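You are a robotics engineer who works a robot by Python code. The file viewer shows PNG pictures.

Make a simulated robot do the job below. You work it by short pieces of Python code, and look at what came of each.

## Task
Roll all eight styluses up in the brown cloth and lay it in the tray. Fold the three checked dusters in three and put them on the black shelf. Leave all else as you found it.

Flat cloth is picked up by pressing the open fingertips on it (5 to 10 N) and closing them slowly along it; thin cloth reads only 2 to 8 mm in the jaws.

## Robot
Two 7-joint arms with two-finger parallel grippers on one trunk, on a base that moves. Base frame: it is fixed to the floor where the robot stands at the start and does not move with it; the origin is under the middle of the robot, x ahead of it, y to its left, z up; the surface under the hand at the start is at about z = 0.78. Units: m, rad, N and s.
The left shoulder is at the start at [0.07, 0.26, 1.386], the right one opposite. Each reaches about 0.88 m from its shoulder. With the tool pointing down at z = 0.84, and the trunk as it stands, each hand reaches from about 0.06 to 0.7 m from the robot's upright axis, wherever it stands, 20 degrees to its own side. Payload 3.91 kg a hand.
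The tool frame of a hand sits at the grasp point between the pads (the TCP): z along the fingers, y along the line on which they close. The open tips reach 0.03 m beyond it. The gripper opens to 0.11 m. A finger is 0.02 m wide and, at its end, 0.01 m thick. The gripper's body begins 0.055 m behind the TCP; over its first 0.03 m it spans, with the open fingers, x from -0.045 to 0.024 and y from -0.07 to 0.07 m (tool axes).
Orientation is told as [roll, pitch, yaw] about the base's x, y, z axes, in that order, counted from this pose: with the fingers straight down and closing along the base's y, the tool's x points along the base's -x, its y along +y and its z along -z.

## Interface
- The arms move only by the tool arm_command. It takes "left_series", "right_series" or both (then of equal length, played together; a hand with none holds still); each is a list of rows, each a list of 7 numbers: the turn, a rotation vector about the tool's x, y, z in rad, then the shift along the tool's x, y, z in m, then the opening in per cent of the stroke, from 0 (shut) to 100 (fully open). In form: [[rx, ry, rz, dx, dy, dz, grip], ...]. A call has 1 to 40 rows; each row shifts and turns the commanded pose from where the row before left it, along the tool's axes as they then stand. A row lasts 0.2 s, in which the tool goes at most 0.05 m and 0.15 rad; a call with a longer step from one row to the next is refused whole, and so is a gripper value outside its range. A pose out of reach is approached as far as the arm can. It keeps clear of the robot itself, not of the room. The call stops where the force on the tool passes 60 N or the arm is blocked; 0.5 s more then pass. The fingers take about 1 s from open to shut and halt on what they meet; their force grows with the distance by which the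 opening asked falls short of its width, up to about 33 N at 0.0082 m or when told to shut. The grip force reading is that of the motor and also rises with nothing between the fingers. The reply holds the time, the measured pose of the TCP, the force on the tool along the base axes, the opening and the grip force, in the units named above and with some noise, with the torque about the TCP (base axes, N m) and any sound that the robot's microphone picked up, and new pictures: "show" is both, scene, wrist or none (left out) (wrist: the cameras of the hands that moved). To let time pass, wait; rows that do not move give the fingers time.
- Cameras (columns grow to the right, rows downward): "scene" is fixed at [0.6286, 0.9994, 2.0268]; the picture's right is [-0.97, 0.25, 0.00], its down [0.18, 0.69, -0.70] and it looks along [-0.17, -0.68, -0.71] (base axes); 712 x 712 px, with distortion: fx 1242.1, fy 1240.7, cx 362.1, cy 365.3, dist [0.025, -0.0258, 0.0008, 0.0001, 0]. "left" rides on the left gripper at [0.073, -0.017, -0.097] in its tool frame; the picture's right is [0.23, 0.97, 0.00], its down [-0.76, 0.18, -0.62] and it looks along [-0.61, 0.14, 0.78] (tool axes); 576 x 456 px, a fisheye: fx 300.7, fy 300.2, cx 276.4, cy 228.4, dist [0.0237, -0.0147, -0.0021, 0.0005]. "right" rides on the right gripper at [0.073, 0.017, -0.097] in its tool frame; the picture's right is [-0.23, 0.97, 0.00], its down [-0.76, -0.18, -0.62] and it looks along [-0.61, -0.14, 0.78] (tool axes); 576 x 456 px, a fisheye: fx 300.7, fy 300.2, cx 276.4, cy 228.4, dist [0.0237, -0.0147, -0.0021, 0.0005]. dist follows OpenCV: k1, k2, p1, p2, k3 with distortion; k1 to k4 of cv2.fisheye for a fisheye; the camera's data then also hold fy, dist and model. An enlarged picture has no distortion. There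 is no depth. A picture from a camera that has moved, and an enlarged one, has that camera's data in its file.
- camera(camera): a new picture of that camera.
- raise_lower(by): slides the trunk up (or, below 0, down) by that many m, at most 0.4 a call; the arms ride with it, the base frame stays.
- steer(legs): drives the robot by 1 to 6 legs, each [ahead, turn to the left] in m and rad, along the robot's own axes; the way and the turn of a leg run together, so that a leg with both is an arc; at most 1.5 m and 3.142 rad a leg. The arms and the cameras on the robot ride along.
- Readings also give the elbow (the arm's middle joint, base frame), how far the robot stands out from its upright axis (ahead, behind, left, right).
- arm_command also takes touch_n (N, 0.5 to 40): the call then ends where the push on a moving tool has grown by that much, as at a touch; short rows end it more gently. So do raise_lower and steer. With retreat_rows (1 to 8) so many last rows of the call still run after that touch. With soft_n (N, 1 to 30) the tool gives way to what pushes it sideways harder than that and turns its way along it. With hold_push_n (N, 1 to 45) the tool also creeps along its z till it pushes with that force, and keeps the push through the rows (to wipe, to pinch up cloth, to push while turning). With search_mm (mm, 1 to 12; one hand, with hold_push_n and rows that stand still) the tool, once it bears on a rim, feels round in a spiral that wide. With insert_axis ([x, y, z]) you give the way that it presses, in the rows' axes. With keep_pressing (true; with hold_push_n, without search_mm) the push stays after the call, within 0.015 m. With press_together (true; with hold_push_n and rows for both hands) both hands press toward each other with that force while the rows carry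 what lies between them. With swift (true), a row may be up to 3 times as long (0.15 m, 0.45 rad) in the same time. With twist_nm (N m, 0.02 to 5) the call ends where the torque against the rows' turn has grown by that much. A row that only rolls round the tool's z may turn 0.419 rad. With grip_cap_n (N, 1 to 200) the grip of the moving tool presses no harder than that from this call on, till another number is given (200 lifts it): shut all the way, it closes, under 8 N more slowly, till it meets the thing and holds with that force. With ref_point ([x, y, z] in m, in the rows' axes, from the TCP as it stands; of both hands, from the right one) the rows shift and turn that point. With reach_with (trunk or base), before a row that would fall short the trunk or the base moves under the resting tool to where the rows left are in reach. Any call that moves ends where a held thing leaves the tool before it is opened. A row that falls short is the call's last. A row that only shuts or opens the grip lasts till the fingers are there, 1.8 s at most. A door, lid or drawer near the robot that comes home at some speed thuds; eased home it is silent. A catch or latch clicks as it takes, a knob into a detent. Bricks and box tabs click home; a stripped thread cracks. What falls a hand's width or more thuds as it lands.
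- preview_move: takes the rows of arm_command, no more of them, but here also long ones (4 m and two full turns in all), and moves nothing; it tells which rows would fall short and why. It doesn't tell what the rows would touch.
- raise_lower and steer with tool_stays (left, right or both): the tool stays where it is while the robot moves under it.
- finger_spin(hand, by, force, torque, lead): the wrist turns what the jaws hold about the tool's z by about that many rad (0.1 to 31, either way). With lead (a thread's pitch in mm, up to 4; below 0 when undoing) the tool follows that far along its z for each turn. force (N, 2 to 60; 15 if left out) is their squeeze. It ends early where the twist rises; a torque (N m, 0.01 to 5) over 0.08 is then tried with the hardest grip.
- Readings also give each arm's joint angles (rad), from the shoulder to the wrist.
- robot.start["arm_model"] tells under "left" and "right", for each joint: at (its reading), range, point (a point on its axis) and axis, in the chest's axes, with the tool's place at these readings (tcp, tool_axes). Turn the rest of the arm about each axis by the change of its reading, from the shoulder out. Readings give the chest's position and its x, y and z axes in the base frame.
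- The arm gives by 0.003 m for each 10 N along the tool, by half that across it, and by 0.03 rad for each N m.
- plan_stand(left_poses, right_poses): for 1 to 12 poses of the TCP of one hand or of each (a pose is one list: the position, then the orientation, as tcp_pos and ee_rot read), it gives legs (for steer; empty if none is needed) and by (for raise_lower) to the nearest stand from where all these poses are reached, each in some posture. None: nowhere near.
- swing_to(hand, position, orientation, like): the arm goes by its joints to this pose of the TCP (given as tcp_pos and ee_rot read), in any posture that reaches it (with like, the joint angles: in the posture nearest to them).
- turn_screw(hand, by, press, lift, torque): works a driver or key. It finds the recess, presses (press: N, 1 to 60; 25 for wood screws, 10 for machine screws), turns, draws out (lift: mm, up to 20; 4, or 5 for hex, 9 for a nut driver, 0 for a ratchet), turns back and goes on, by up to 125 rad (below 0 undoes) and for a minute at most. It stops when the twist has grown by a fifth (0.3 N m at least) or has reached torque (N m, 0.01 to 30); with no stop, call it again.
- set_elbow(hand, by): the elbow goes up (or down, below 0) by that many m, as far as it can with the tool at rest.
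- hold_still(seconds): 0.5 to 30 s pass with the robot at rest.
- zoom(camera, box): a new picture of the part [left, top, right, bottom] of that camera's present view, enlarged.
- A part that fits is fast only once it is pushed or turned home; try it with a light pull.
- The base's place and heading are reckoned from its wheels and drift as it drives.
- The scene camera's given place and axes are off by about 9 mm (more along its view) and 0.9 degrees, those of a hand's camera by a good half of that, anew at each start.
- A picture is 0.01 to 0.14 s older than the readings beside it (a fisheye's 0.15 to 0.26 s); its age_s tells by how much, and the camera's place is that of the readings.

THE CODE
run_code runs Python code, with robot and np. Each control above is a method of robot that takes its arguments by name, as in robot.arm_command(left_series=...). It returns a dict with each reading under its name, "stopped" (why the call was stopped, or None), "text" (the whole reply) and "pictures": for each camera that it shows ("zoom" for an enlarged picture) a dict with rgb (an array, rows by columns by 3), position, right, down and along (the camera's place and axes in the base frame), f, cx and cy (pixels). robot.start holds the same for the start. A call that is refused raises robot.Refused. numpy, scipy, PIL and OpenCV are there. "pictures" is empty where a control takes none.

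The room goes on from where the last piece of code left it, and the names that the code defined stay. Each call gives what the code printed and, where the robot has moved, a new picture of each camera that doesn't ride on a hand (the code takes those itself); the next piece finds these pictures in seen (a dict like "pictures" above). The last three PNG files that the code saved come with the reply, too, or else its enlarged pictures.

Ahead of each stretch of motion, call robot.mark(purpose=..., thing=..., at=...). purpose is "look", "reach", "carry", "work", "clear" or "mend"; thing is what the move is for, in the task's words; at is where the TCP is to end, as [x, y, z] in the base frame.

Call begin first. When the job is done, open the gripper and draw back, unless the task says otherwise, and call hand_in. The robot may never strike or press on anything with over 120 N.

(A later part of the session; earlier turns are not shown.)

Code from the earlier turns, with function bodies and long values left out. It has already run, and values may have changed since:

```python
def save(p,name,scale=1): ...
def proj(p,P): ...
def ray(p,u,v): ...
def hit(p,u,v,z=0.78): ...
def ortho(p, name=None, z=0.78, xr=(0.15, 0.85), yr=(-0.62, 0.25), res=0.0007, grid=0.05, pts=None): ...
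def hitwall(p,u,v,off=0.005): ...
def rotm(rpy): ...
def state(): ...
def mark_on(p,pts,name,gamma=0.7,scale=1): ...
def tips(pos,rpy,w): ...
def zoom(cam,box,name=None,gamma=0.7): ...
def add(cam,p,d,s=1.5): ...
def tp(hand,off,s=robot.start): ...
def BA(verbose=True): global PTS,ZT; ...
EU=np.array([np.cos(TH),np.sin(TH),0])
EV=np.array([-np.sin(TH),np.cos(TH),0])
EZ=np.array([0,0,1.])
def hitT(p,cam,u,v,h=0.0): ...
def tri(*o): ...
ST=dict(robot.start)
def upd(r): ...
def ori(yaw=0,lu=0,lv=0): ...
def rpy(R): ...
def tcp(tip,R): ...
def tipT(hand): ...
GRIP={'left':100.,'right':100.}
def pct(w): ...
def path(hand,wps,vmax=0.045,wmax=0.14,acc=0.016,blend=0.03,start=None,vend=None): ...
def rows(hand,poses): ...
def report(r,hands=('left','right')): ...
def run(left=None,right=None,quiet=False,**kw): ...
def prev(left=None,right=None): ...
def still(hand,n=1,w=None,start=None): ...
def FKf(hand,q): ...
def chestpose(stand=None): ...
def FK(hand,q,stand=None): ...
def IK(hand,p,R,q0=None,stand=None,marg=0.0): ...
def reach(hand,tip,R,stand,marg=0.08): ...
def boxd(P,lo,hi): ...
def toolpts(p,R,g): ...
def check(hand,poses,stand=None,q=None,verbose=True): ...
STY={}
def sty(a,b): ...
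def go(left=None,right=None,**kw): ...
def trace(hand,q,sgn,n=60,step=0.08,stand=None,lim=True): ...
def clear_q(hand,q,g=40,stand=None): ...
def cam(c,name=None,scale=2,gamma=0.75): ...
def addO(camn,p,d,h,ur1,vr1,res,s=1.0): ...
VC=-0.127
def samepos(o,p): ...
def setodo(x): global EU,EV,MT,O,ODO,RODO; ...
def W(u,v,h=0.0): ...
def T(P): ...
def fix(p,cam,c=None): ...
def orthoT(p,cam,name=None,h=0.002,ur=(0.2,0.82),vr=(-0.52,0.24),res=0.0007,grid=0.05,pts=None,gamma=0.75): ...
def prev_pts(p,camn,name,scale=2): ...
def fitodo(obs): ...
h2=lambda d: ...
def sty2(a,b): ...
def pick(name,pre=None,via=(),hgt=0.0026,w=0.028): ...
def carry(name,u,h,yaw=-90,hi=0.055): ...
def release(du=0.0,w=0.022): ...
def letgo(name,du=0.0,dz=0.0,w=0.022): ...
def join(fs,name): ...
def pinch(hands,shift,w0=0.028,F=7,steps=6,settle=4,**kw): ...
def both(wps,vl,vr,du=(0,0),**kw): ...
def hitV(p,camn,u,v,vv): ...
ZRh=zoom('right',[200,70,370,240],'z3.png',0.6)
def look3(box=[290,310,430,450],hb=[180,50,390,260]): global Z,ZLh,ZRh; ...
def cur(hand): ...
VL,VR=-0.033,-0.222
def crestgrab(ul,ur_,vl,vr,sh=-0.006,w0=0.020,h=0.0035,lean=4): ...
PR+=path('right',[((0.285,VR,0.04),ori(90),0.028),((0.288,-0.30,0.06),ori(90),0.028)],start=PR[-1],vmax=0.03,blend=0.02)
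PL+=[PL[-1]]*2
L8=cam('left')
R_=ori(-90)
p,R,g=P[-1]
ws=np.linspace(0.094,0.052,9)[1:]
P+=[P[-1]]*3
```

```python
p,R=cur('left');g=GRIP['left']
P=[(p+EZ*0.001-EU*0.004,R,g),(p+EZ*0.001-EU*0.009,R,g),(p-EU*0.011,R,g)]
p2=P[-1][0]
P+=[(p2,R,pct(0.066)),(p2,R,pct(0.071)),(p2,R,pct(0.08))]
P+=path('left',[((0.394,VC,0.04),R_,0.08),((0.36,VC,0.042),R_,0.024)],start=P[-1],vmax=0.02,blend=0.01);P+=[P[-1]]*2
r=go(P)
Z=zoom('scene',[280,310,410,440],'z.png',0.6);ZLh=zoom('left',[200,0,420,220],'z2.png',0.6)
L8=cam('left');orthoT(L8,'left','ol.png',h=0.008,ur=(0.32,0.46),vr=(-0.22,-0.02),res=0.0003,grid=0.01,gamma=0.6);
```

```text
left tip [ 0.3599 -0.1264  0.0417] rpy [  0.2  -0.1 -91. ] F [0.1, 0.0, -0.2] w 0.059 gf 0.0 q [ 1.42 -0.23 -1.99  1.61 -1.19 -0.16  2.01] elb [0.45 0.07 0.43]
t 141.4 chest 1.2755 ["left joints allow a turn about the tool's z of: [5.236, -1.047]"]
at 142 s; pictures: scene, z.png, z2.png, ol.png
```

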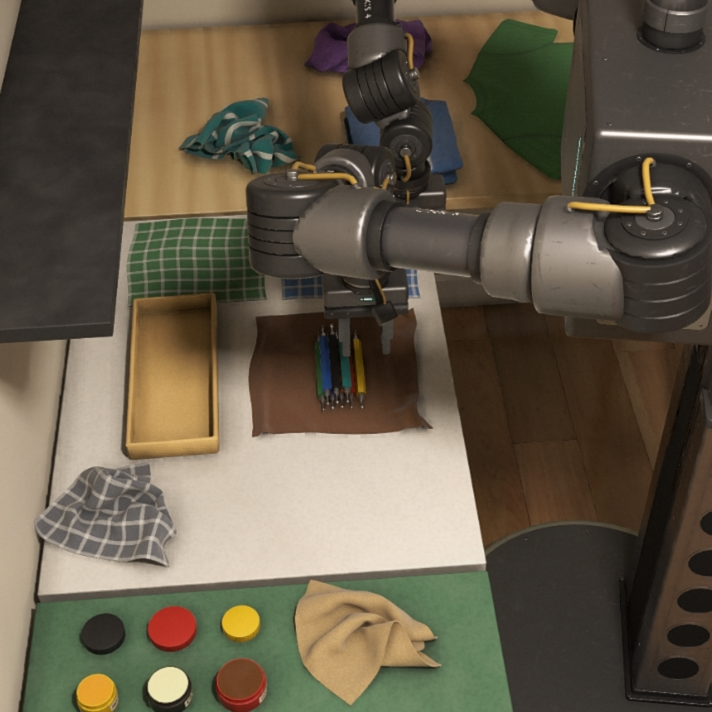

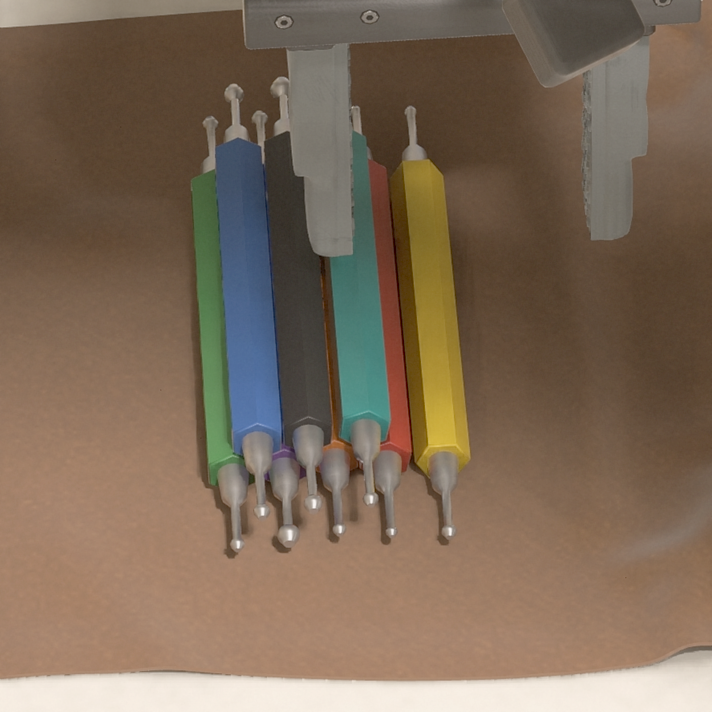

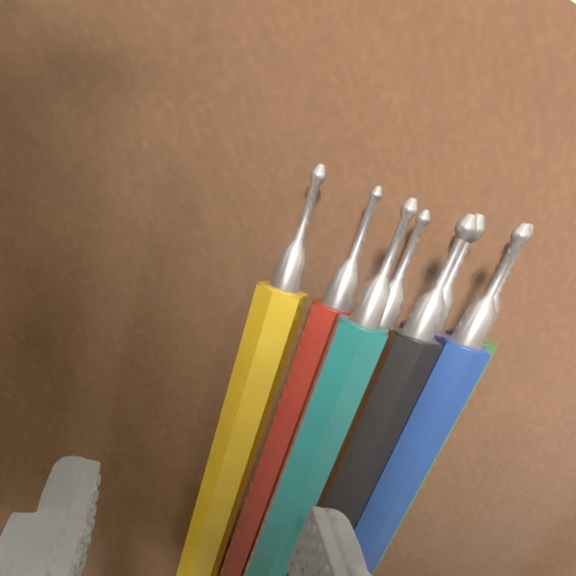

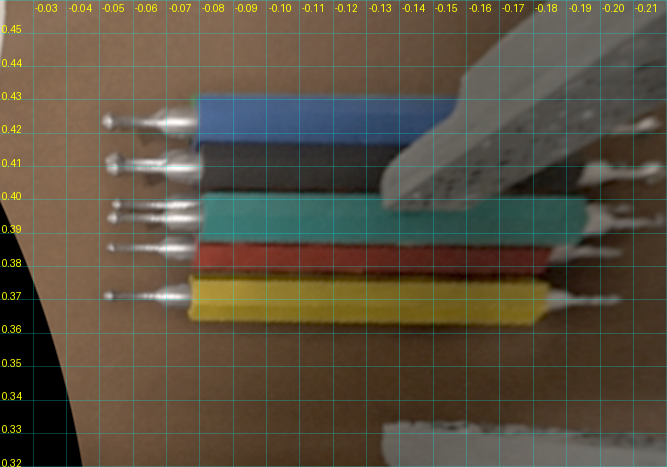

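```python
P=path('left',[((0.355,VC,0.019),R_,0.022)],vmax=0.012);P+=[P[-1]]
r=go(P,grip_cap_n=200)
if ST['left_grip_width']<0.024:
    r=go(path('left',[((0.355,VC,0.010),R_,0.022)],vmax=0.002),touch_n=1.2)
    t0=tipT('left');hh=t0[2]-0.0004
    if 0.012<hh<0.017:
        P=path('left',[((0.338,VC,hh),R_,0.022)],vmax=0.006)
        P+=path('left',[((0.339,VC,0.021),R_,0.022),((0.353,VC,0.021),R_,0.022)],start=P[-1],vmax=0.01,blend=0.003);P+=[P[-1]]
        r=go(P)
Z=zoom('scene',[280,310,410,440],'z.png',0.6)
L8=cam('left');orthoT(L8,'left','ol.png',h=0.008,ur=(0.32,0.46),vr=(-0.22,-0.02),res=0.0003,grid=0.01,gamma=0.6);
```

```text
left tip [ 0.3545 -0.1272  0.0187] rpy [  0.1   0.  -91.1] F [0.0, 0.2, -0.2] w 0.0229 gf 0.0 q [ 1.37 -0.24 -2.02  1.56 -1.17 -0.19  1.98] elb [0.44 0.07 0.41]
t 144.6 chest 1.2755 ["left joints allow a turn about the tool's z of: [5.061, -1.047]"]
STOPPED: stopped in row 5 (left hand): the force on the tool changed by as much as was asked; the commanded pose now lies on the row's line, as far along as the tool got
left tip [ 0.3551 -0.1276  0.0125] rpy [  0.1   0.  -91.1] F [0.0, -0.1, 0.2] w 0.0229 gf 0.1 q [ 1.36 -0.24 -2.03  1.55 -1.16 -0.2   1.97] elb [0.44 0.07 0.41]
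t 146.3 chest 1.2754 ["left joints allow a turn about the tool's z of: [5.061, -1.047]", "stopped in row 5 (left hand): the force on the tool changed by as much as was asked; the commanded pose now lies on the row's line, as far along as the tool got"]
left tip [ 0.3529 -0.1267  0.0207] rpy [ -0.4   0.  -91.6] F [-0.1, -0.1, 0.0] w 0.0229 gf 0.1 q [ 1.37 -0.23 -2.01  1.57 -1.18 -0.19  1.97] elb [0.44 0.07 0.41]
t 147.9 chest 1.2755 ["left joints allow a turn about the tool's z of: [5.061, -1.047]"]
at 148 s; pictures: scene, z.png, ol.png
```

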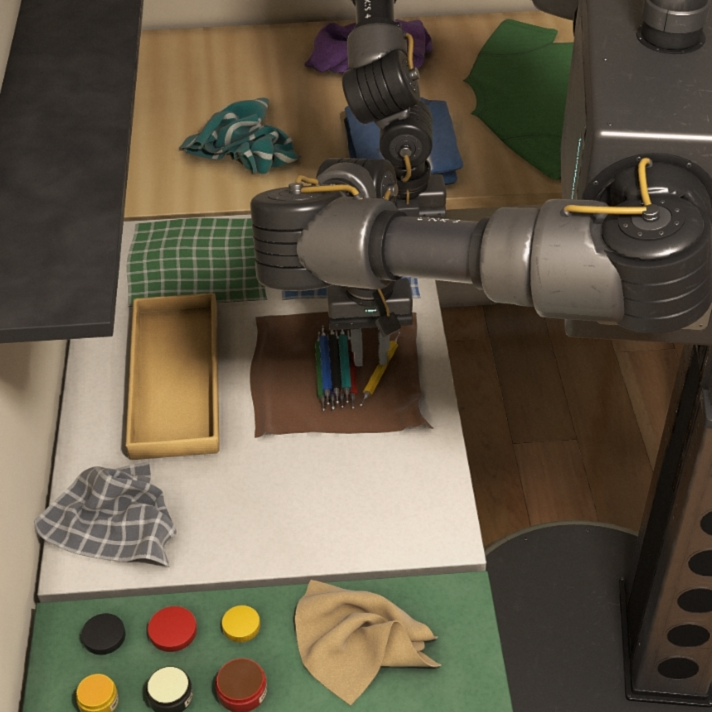

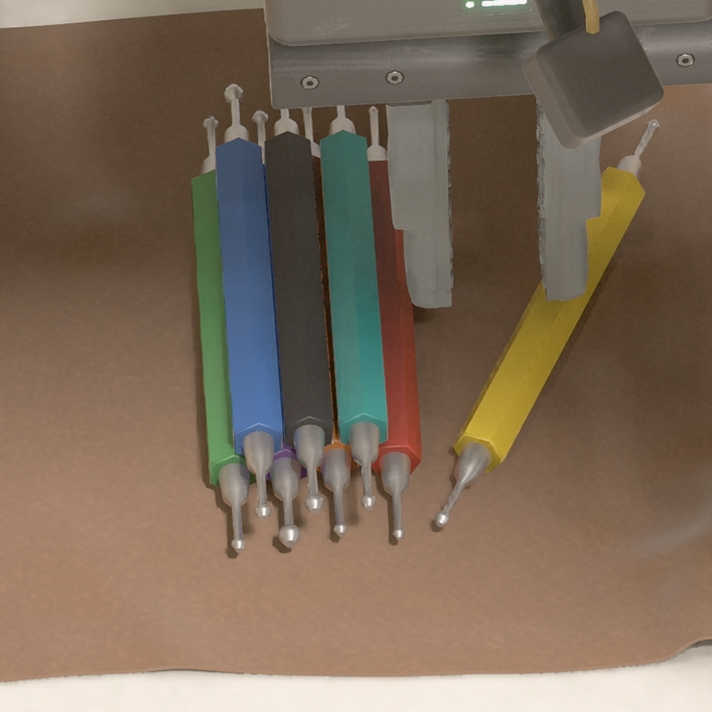

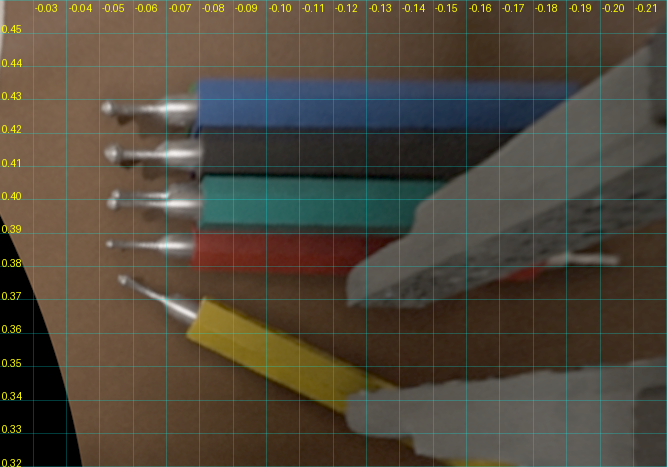

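```python
a=hitT(Z,'scene',654,125,0.008);b=hitT(Z,'scene',441,520,0.008);print(a,b)
for nm,(u,v),h in (('blue',(263,511),0.02),('black',(314,503),0.02),('teal',(367,502),0.02),('red',(398,534),0.008),('green',(237,545),0.009)): print(nm,hitT(Z,'scene',u,v,h))
STY['yellow']=sty2(a,b);print(STY['yellow'])
s=STY['yellow'];R=ori(s['ang']-180);c=s['c']
P=path('left',[((c[0],c[1],0.022),R,0.028),((c[0],c[1],0.0045),R,0.028)],blend=0.004,vmax=0.02);P+=[P[-1]]+still('left',1,0.0,P[-1])
robot.mark(purpose='mend',thing='yellow stylus',at=[float(x) for x in P[-1][0]])
r=go(P,grip_cap_n=15)
cam('left','l0.png')
if 0.010<ST['left_grip_width']<0.015:
    r=carry('yellow',0.4075,0.0315,hi=0.05)
    L6=cam('left','l.png');orthoT(L6,'left','ol.png',h=0.02,ur=(0.33,0.47),vr=(-0.22,-0.02),res=0.0003,grid=0.01);
```

```text
[ 0.3047 -0.192   0.008 ] [ 0.3716 -0.055   0.008 ]
blue [ 0.4159 -0.0508  0.02  ]
black [ 0.4032 -0.0524  0.02  ]
teal [ 0.3901 -0.0516  0.02  ]
red [ 0.3826 -0.0512  0.008 ]
green [ 0.4228 -0.0501  0.009 ]
{'c': array([ 0.3381, -0.1235,  0.008 ]), 'ang': np.float64(63.96836330756041)}
left tip [ 0.3384 -0.1232  0.0046] rpy [   0.     0.1 -117.2] F [0.1, -0.1, -0.2] w 0.0135 gf 12.8 q [ 1.34 -0.25 -2.05  1.58 -1.15 -0.22  1.56] elb [0.44 0.06 0.4 ]
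t 150.8 chest 1.2761 ["left joints allow a turn about the tool's z of: [4.712, -1.571]"]
left 9 {'shelf': 0.1034, 'wall': 0.2604, 'table': 0.0131, 'ik': 0.0001} q end [ 1.38 -0.19 -1.96  1.44 -1.2  -0.14  1.81]
left tip [ 0.4077 -0.127   0.0318] rpy [  0.2  -0.4 -91.3] F [0.0, 0.0, -0.2] w 0.0135 gf 12.6 q [ 1.37 -0.18 -1.94  1.45 -1.21 -0.16  1.8 ] elb [0.45 0.09 0.41]
t 152.9 chest 1.2761 ["left joints allow a turn about the tool's z of: [5.061, -1.222]"]
at 153 s; pictures: scene, l0.png, l.png, ol.png
```

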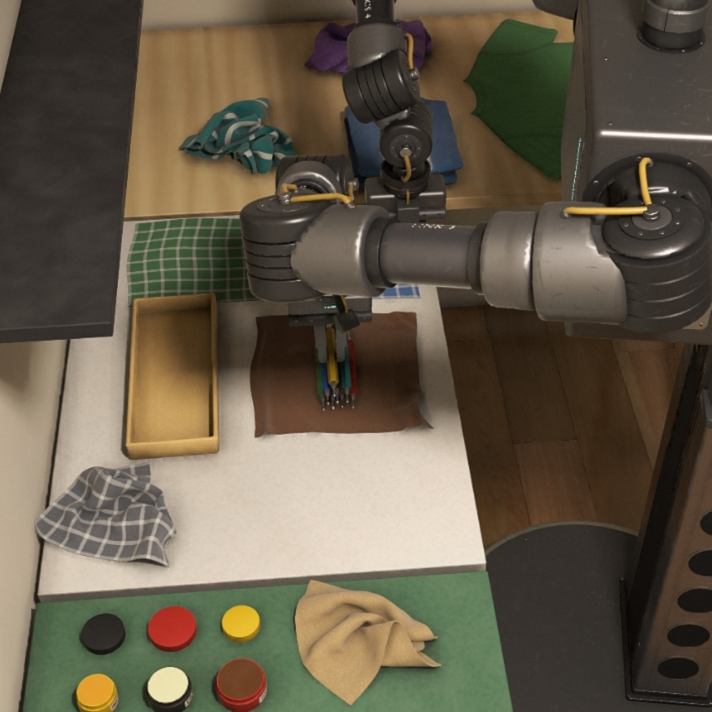

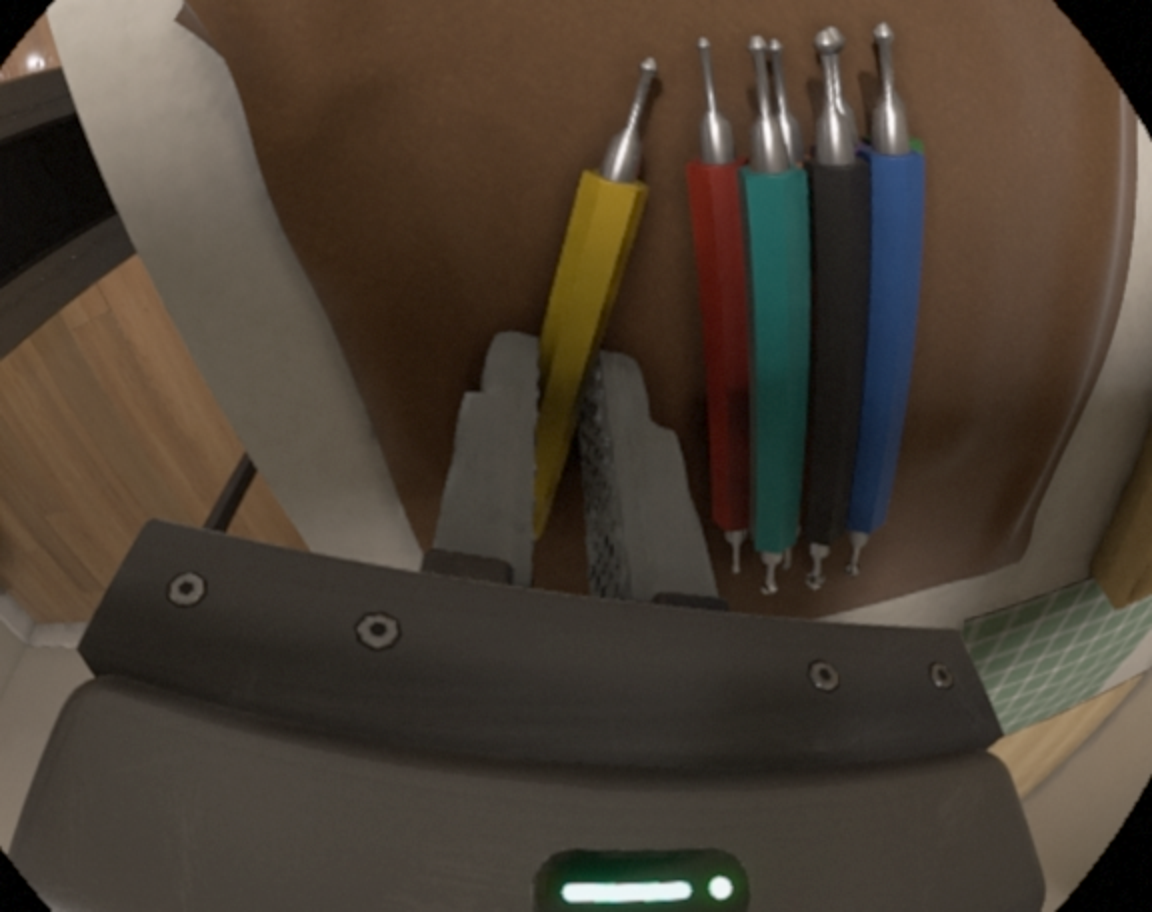

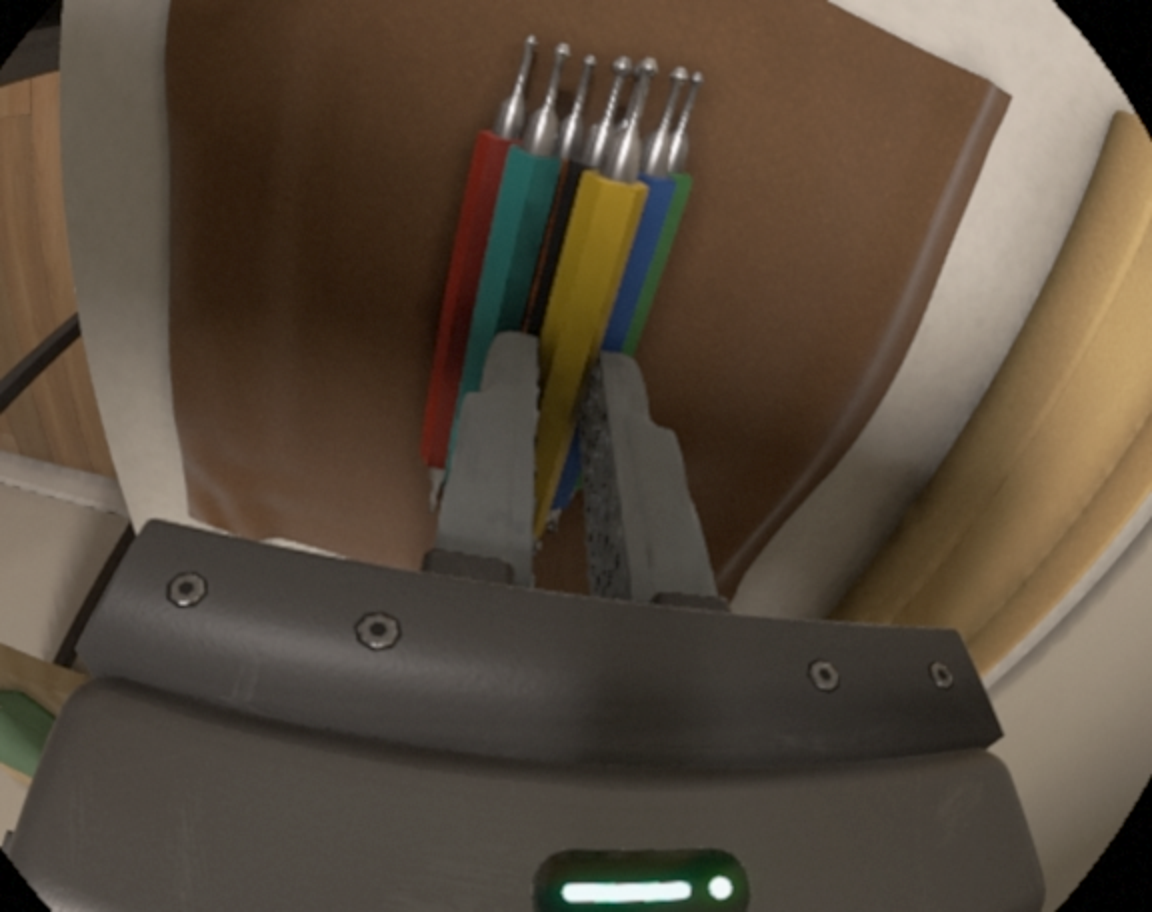

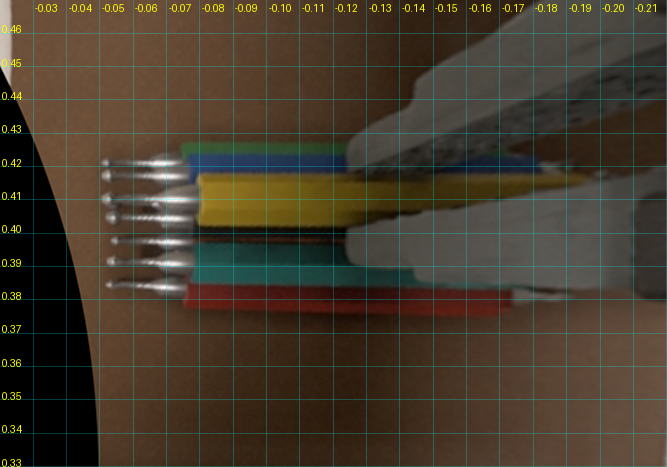

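```python
via=letgo('yellow',du=0.0018,dz=-0.003,w=0.021)
VL,VR=-0.047,-0.207
PL=path('left',[((0.409,VC,0.062),None,None),((0.298,VL,0.058),ori(-90),0.028),((0.296,VL,0.03),ori(-90),0.028)],blend=0.02)
PR=still('right',3)+path('right',[((0.294,VR,0.055),ori(90),0.028),((0.294,VR,0.03),ori(90),0.028)],blend=0.015,vmax=0.03)
PL+=[PL[-1]]*2;PR+=[PR[-1]]*2
robot.mark(purpose='reach',thing='brown cloth',at=[float(x) for x in tcp((0.296,VL,0.0016),ori(-90))])
r=go(PL,PR,grip_cap_n=200)
look3([300,310,450,460],[150,30,410,290])
L8=cam('left');R13=cam('right')
orthoT(L8,'left','ol.png',h=0.003,ur=(0.24,0.45),vr=(-0.14,0.02),res=0.0003,grid=0.01,gamma=0.6);orthoT(R13,'right','or.png',h=0.003,ur=(0.24,0.45),vr=(-0.28,-0.12),res=0.0003,grid=0.01,gamma=0.6);join(['ol.png','or.png'],'o.png')
```

```text
left tip [ 0.2958 -0.0464  0.0312] rpy [  0.1   0.1 -90.8] F [-0.1, -0.1, 0.0] w 0.0281 gf 0.1 q [ 1.39 -0.15 -2.07  1.98 -1.21 -0.35  2.29] elb [0.46 0.1  0.41]
right tip [ 0.2937 -0.2065  0.0302] rpy [ 0.2  0.2 88.6] F [0.2, -0.1, 0.2] w 0.0265 gf 0.2 q [ 1.42  0.27 -2.16  2.2  -1.12 -0.47  1.69] elb [ 0.37 -0.41  0.42]
t 156.0 chest 1.2752 ["left joints allow a turn about the tool's z of: [5.411, -0.698]", "right joints allow a turn about the tool's z of: [1.222, -4.712]"]
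at 156 s; pictures: scene, z.png, z4.png, o.png
```

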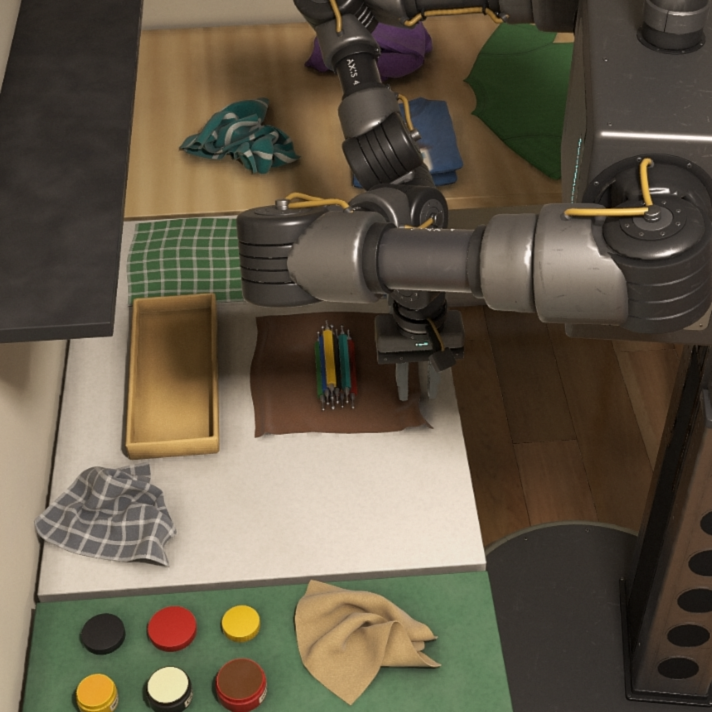

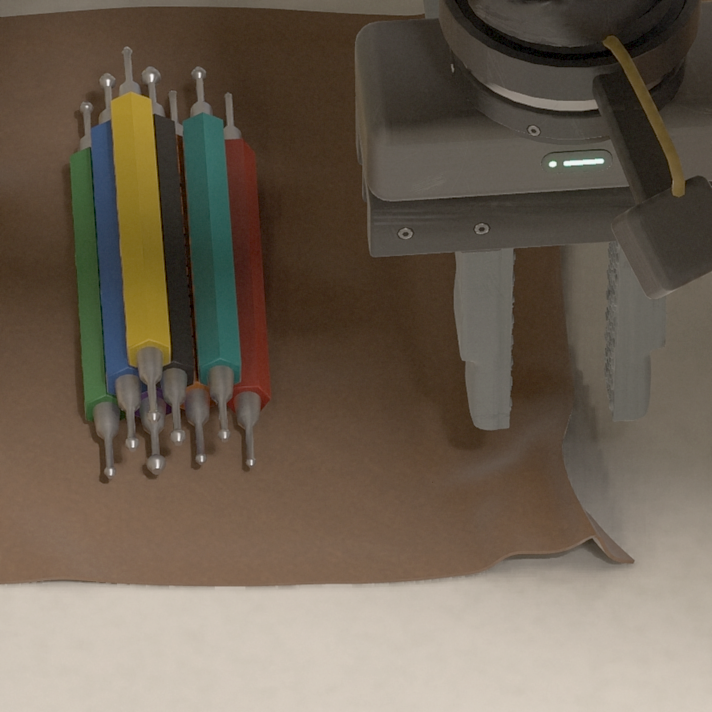

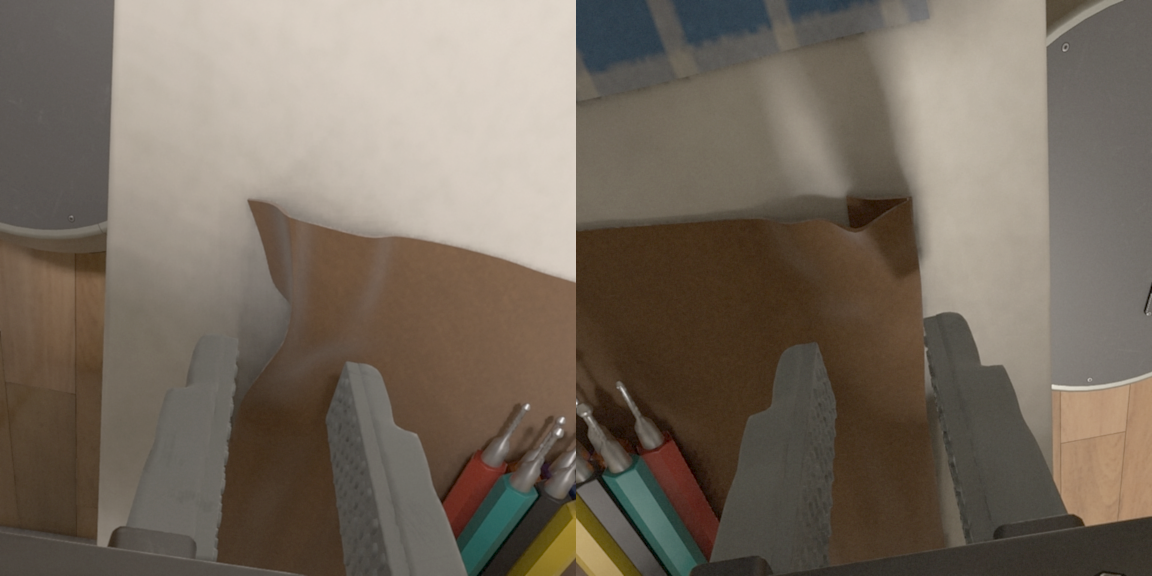

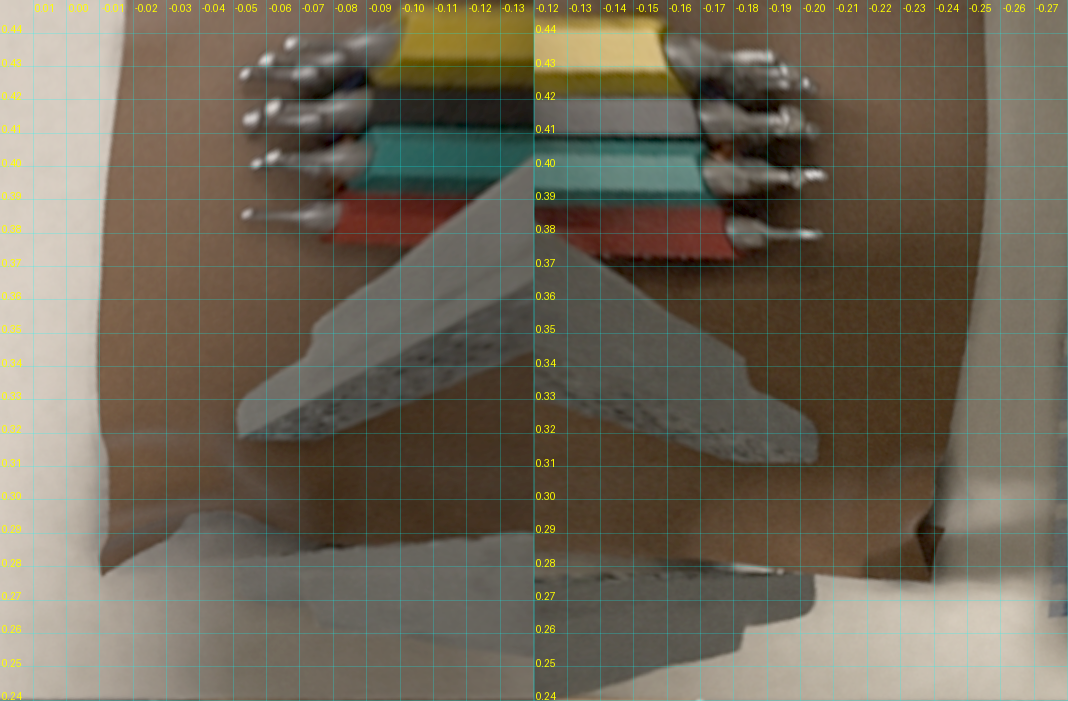

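```python
for (u,v) in ((634,561),(590,535),(563,455),(567,425),(571,400),(567,330),(560,255)): print(hitT(Z,'scene',u,v,0.005))
for (u,v) in ((288,300),(288,335),(265,370),(243,400)): print('L',hitT(ZLh,'left',u,v,0.006))
for (u,v) in ((911,200),(920,270),(923,330),(924,390),(940,480)): print('R',hitT(ZRh,'right',u-576,v,0.005))
Zs=zoom('scene',[385,380,455,450],'z1.png',0.6);ZL2=zoom('left',[230,100,340,210],'z2.png',0.6);ZR2=zoom('right',[250,90,360,200],'z3.png',0.6)
```

```text
[ 0.2769 -0.0067  0.005 ]
[ 0.2882 -0.0176  0.005 ]
[ 0.2925 -0.0492  0.005 ]
[ 0.29   -0.0608  0.005 ]
[ 0.2878 -0.0706  0.005 ]
[ 0.2858 -0.0989  0.005 ]
[ 0.2845 -0.13    0.005 ]
L [ 0.2948 -0.0345  0.006 ]
L [ 0.2976 -0.0456  0.006 ]
L [ 0.2932 -0.0594  0.006 ]
L [ 0.2884 -0.0725  0.006 ]
R [ 0.2752 -0.2383  0.005 ]
R [ 0.276  -0.2194  0.005 ]
R [ 0.2782 -0.2008  0.005 ]
R [ 0.2813 -0.1793  0.005 ]
R [ 0.2819 -0.1381  0.005 ]
at 156 s; pictures: z1.png, z2.png, z3.png
```

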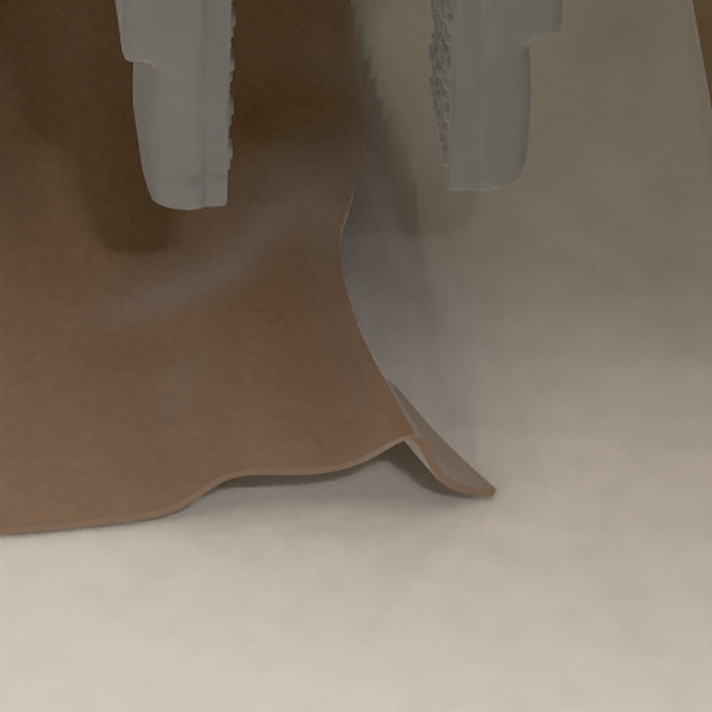

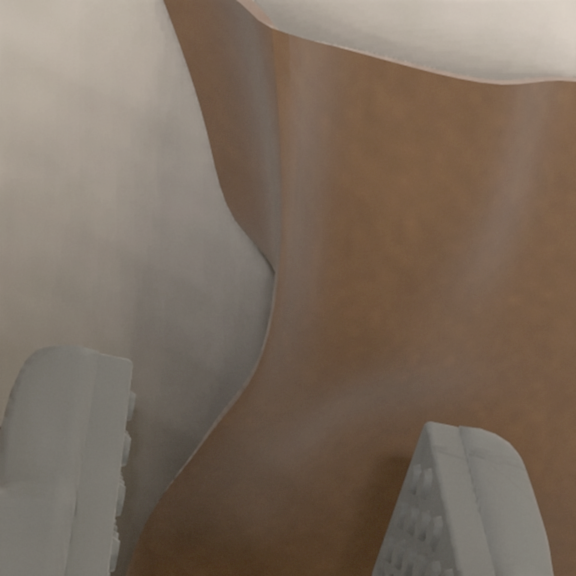

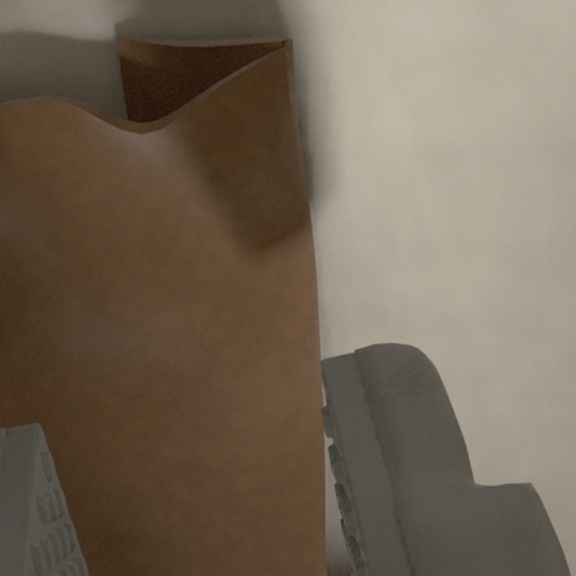

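```python
def pinch(hands,shift,w0=0.028,F=7,steps=5,settle=3,tail=4,**kw):
    ser={}
    for h in hands:
        p,R=cur(h);d=EU*shift[h][0]+EV*shift[h][1]
        ws=list(np.linspace(w0,0.0085,steps)[1:])+[0.0]
        P=[(p,R,pct(w0))]*settle+[(p+d*(1-w_/w0),R,pct(w_)) for w_ in ws]
        P+=[P[-1]]*tail;ser[h]=P
    return run(ser.get('left'),ser.get('right'),hold_push_n=F,grip_cap_n=200,**kw)
VL,VR=-0.052,-0.208
PL=path('left',[((0.293,VL,0.005),ori(-90,-2),0.028)],vmax=0.012);PR=path('right',[((0.280,VR,0.005),ori(90,-2),0.028)],vmax=0.012)
r=go(PL,PR)
robot.mark(purpose='work',thing='brown cloth',at=[float(x) for x in tcp((0.305,VL,0.0),ori(-90))])
r=pinch(['left','right'],{'left':(0.011,0),'right':(0.011,0)},F=5)
look3([300,310,450,460],[170,50,390,270])
```

```text
left tip [ 0.293  -0.0528  0.0054] rpy [  1.9   0.1 -91.5] F [0.0, -0.2, 0.0] w 0.0281 gf 0.0 q [ 1.33 -0.18 -2.11  1.91 -1.2  -0.41  2.26] elb [0.45 0.09 0.39]
right tip [ 0.28   -0.2087  0.005 ] rpy [-1.9  0.  88.8] F [0.3, -0.2, 0.0] w 0.0265 gf 0.0 q [ 1.35  0.27 -2.2   2.19 -1.11 -0.59  1.68] elb [ 0.36 -0.41  0.4 ]
t 157.1 chest 1.2752 ["left joints allow a turn about the tool's z of: [5.411, -0.698]", "right joints allow a turn about the tool's z of: [1.222, -4.712]"]
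left tip [ 0.3038 -0.0528 -0.0015] rpy [  2.    0.1 -91.5] F [-0.6, 0.6, 6.4] w 0.0023 gf 33.2 q [ 1.33 -0.16 -2.11  1.88 -1.18 -0.41  2.21] elb [0.45 0.1  0.39]
right tip [ 0.2907 -0.2082  0.0008] rpy [-2.2 -0.3 88.8] F [-0.3, 0.1, 3.3] w 0.0021 gf 24.1 q [ 1.35  0.29 -2.18  2.15 -1.09 -0.58  1.63] elb [ 0.36 -0.41  0.4 ]
t 159.7 chest 1.2752 ["left joints allow a turn about the tool's z of: [5.236, -0.873]", "right joints allow a turn about the tool's z of: [1.396, -4.712]"]
at 160 s; pictures: scene, z.png, z4.png
```

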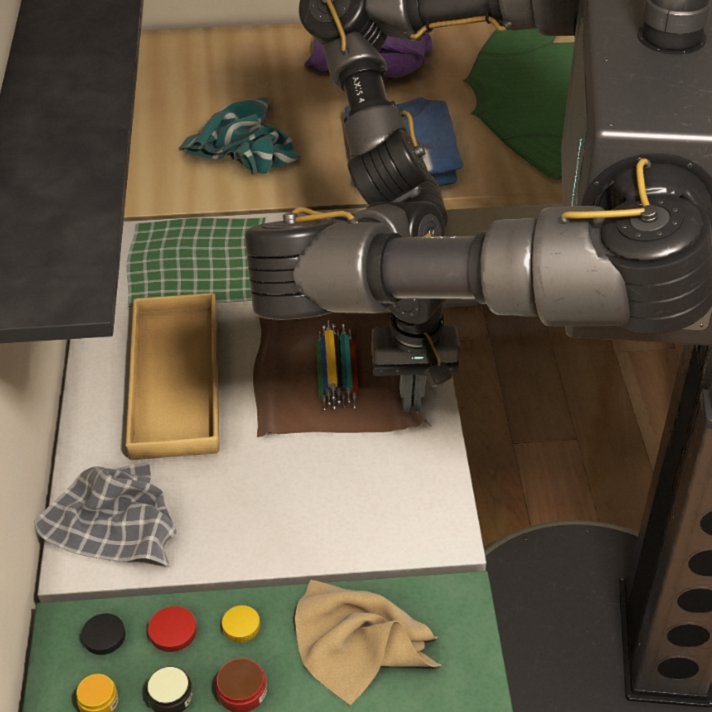

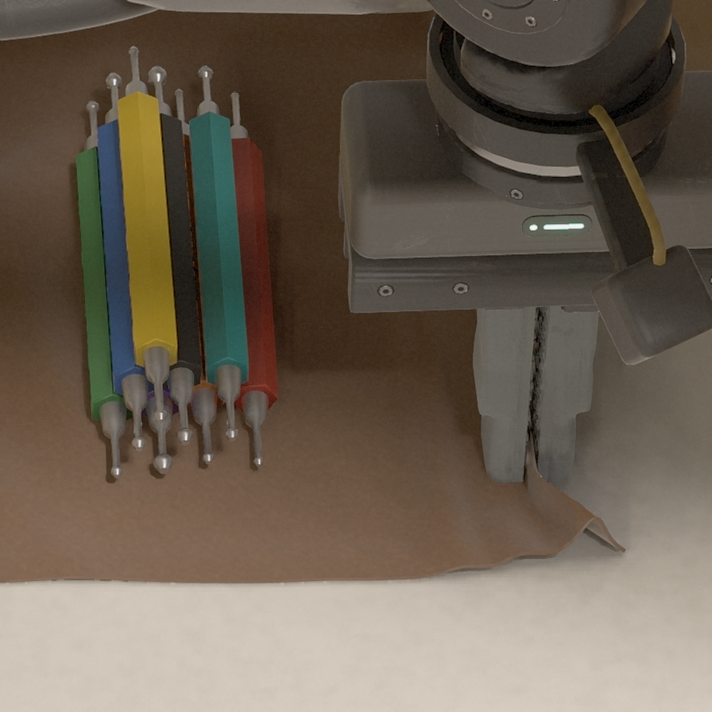

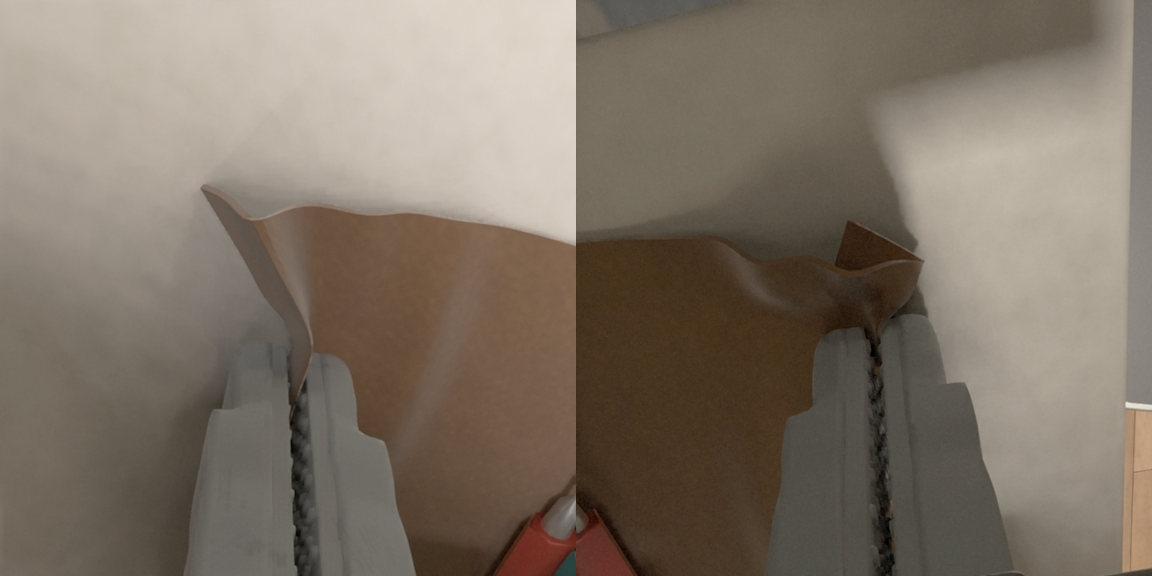

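```python
PL=path('left',[((0.315,VL,0.030),ori(-90,0),0.0),((0.350,VL,0.061),ori(-90,6),0.0),((0.388,VL,0.064),ori(-90,15),0.0),((0.418,VL,0.050),ori(-90,26),0.0),((0.429,VL-0.001,0.030),ori(-90,30),0.0)],vmax=0.018,wmax=0.10,acc=0.008,blend=0.014)
PR=path('right',[((0.303,VR,0.033),ori(90,0),0.0),((0.342,VR,0.068),ori(90,6),0.0),((0.386,VR,0.072),ori(90,15),0.0),((0.423,VR,0.054),ori(90,26),0.0),((0.436,VR+0.001,0.027),ori(90,30),0.0)],vmax=0.0205,wmax=0.10,acc=0.009,blend=0.014)
print(len(PL),len(PR));PL+=[PL[-1]];PR+=[PR[-1]]
robot.mark(purpose='work',thing='brown cloth',at=[float(x) for x in PL[-1][0]])
r=go(PL,PR);look3([270,310,410,450],[170,50,390,270])
```

```text
14 14
left tip [ 0.4293 -0.0525  0.0303] rpy [-30.1   0.  -91.2] F [-0.2, 0.0, 0.2] w 0.0023 gf 33.0 q [ 1.38 -0.06 -2.07  1.1  -1.15  0.56  1.36] elb [0.47 0.13 0.41]
right tip [ 0.4368 -0.2065  0.0264] rpy [29.8  0.  89. ] F [-0.1, -0.6, -0.2] w 0.0021 gf 23.8 q [ 1.43 -0.04 -2.27  1.01 -1.24  0.64  0.85] elb [ 0.4  -0.3   0.42]
t 163.1 chest 1.2767 ["left joints allow a turn about the tool's z of: [4.712, -1.745]", "right joints allow a turn about the tool's z of: [2.269, -4.014]"]
at 163 s; pictures: scene, z.png, z4.png
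```

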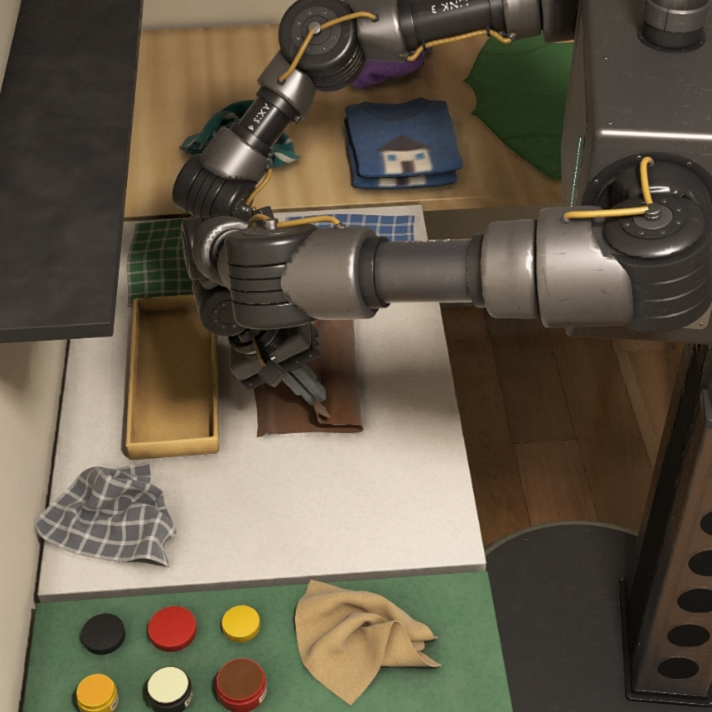

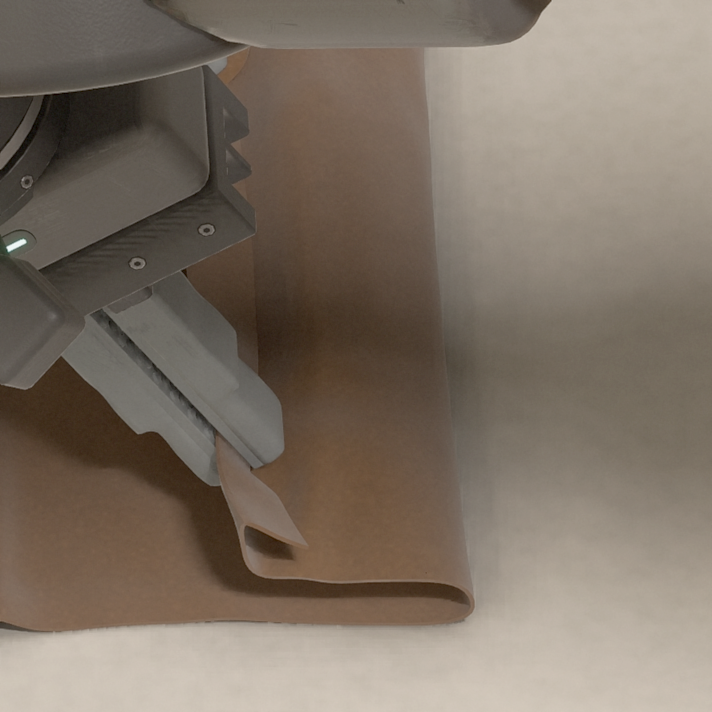

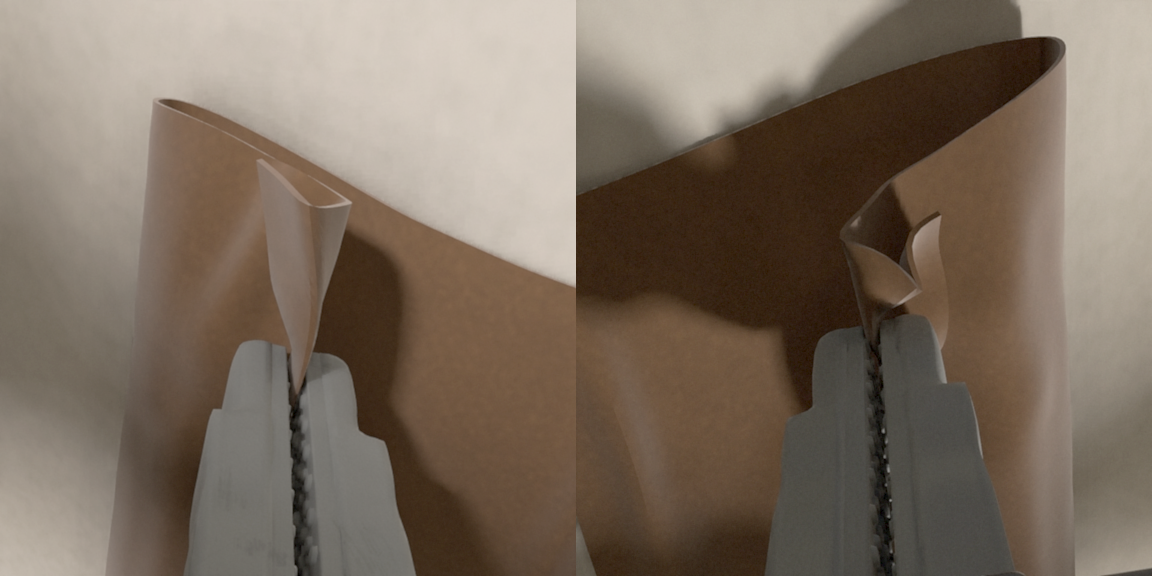

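```python
print([hitT(Z,'scene',u,v,0.01) for u,v in((427,100),(437,250),(447,380),(473,595))])
PL=path('left',[((0.437,VL-0.002,0.020),ori(-90,30),0.0),((0.440,VL-0.003,0.010),ori(-90,26),0.0)],vmax=0.008,acc=0.008,blend=0.006)
PR=path('right',[((0.442,VR+0.002,0.019),ori(90,30),0.0),((0.443,VR+0.003,0.010),ori(90,26),0.0)],vmax=0.007,acc=0.008,blend=0.006)
PL+=[PL[-1]];PR+=[PR[-1]]
r=go(PL,PR);look3([270,310,410,450],[170,50,390,270])
print([hitT(Z,'scene',u,v,0.01) for u,v in((427,100),)])
```

```text
[array([ 0.3698, -0.2024,  0.01  ]), array([ 0.3714, -0.1419,  0.01  ]), array([ 0.3724, -0.0916,  0.01  ]), array([ 0.3715, -0.0127,  0.01  ])]
left tip [ 0.4398 -0.055   0.0099] rpy [-26.3  -0.2 -91.3] F [0.0, -0.2, 2.4] w 0.0023 gf 32.9 q [ 1.36 -0.07 -2.09  1.08 -1.12  0.49  1.36] elb [0.46 0.13 0.4 ]
right tip [ 0.4429 -0.2047  0.0102] rpy [26.3 -0.2 88.6] F [0.0, -0.8, -0.1] w 0.0021 gf 23.9 q [ 1.41 -0.01 -2.24  1.03 -1.19  0.55  0.89] elb [ 0.39 -0.3   0.42]
t 164.4 chest 1.2768 ["left joints allow a turn about the tool's z of: [4.712, -1.745]", "right joints allow a turn about the tool's z of: [2.269, -4.189]"]
[array([ 0.3698, -0.2024,  0.01  ])]
at 164 s; pictures: scene, z.png, z4.png
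```

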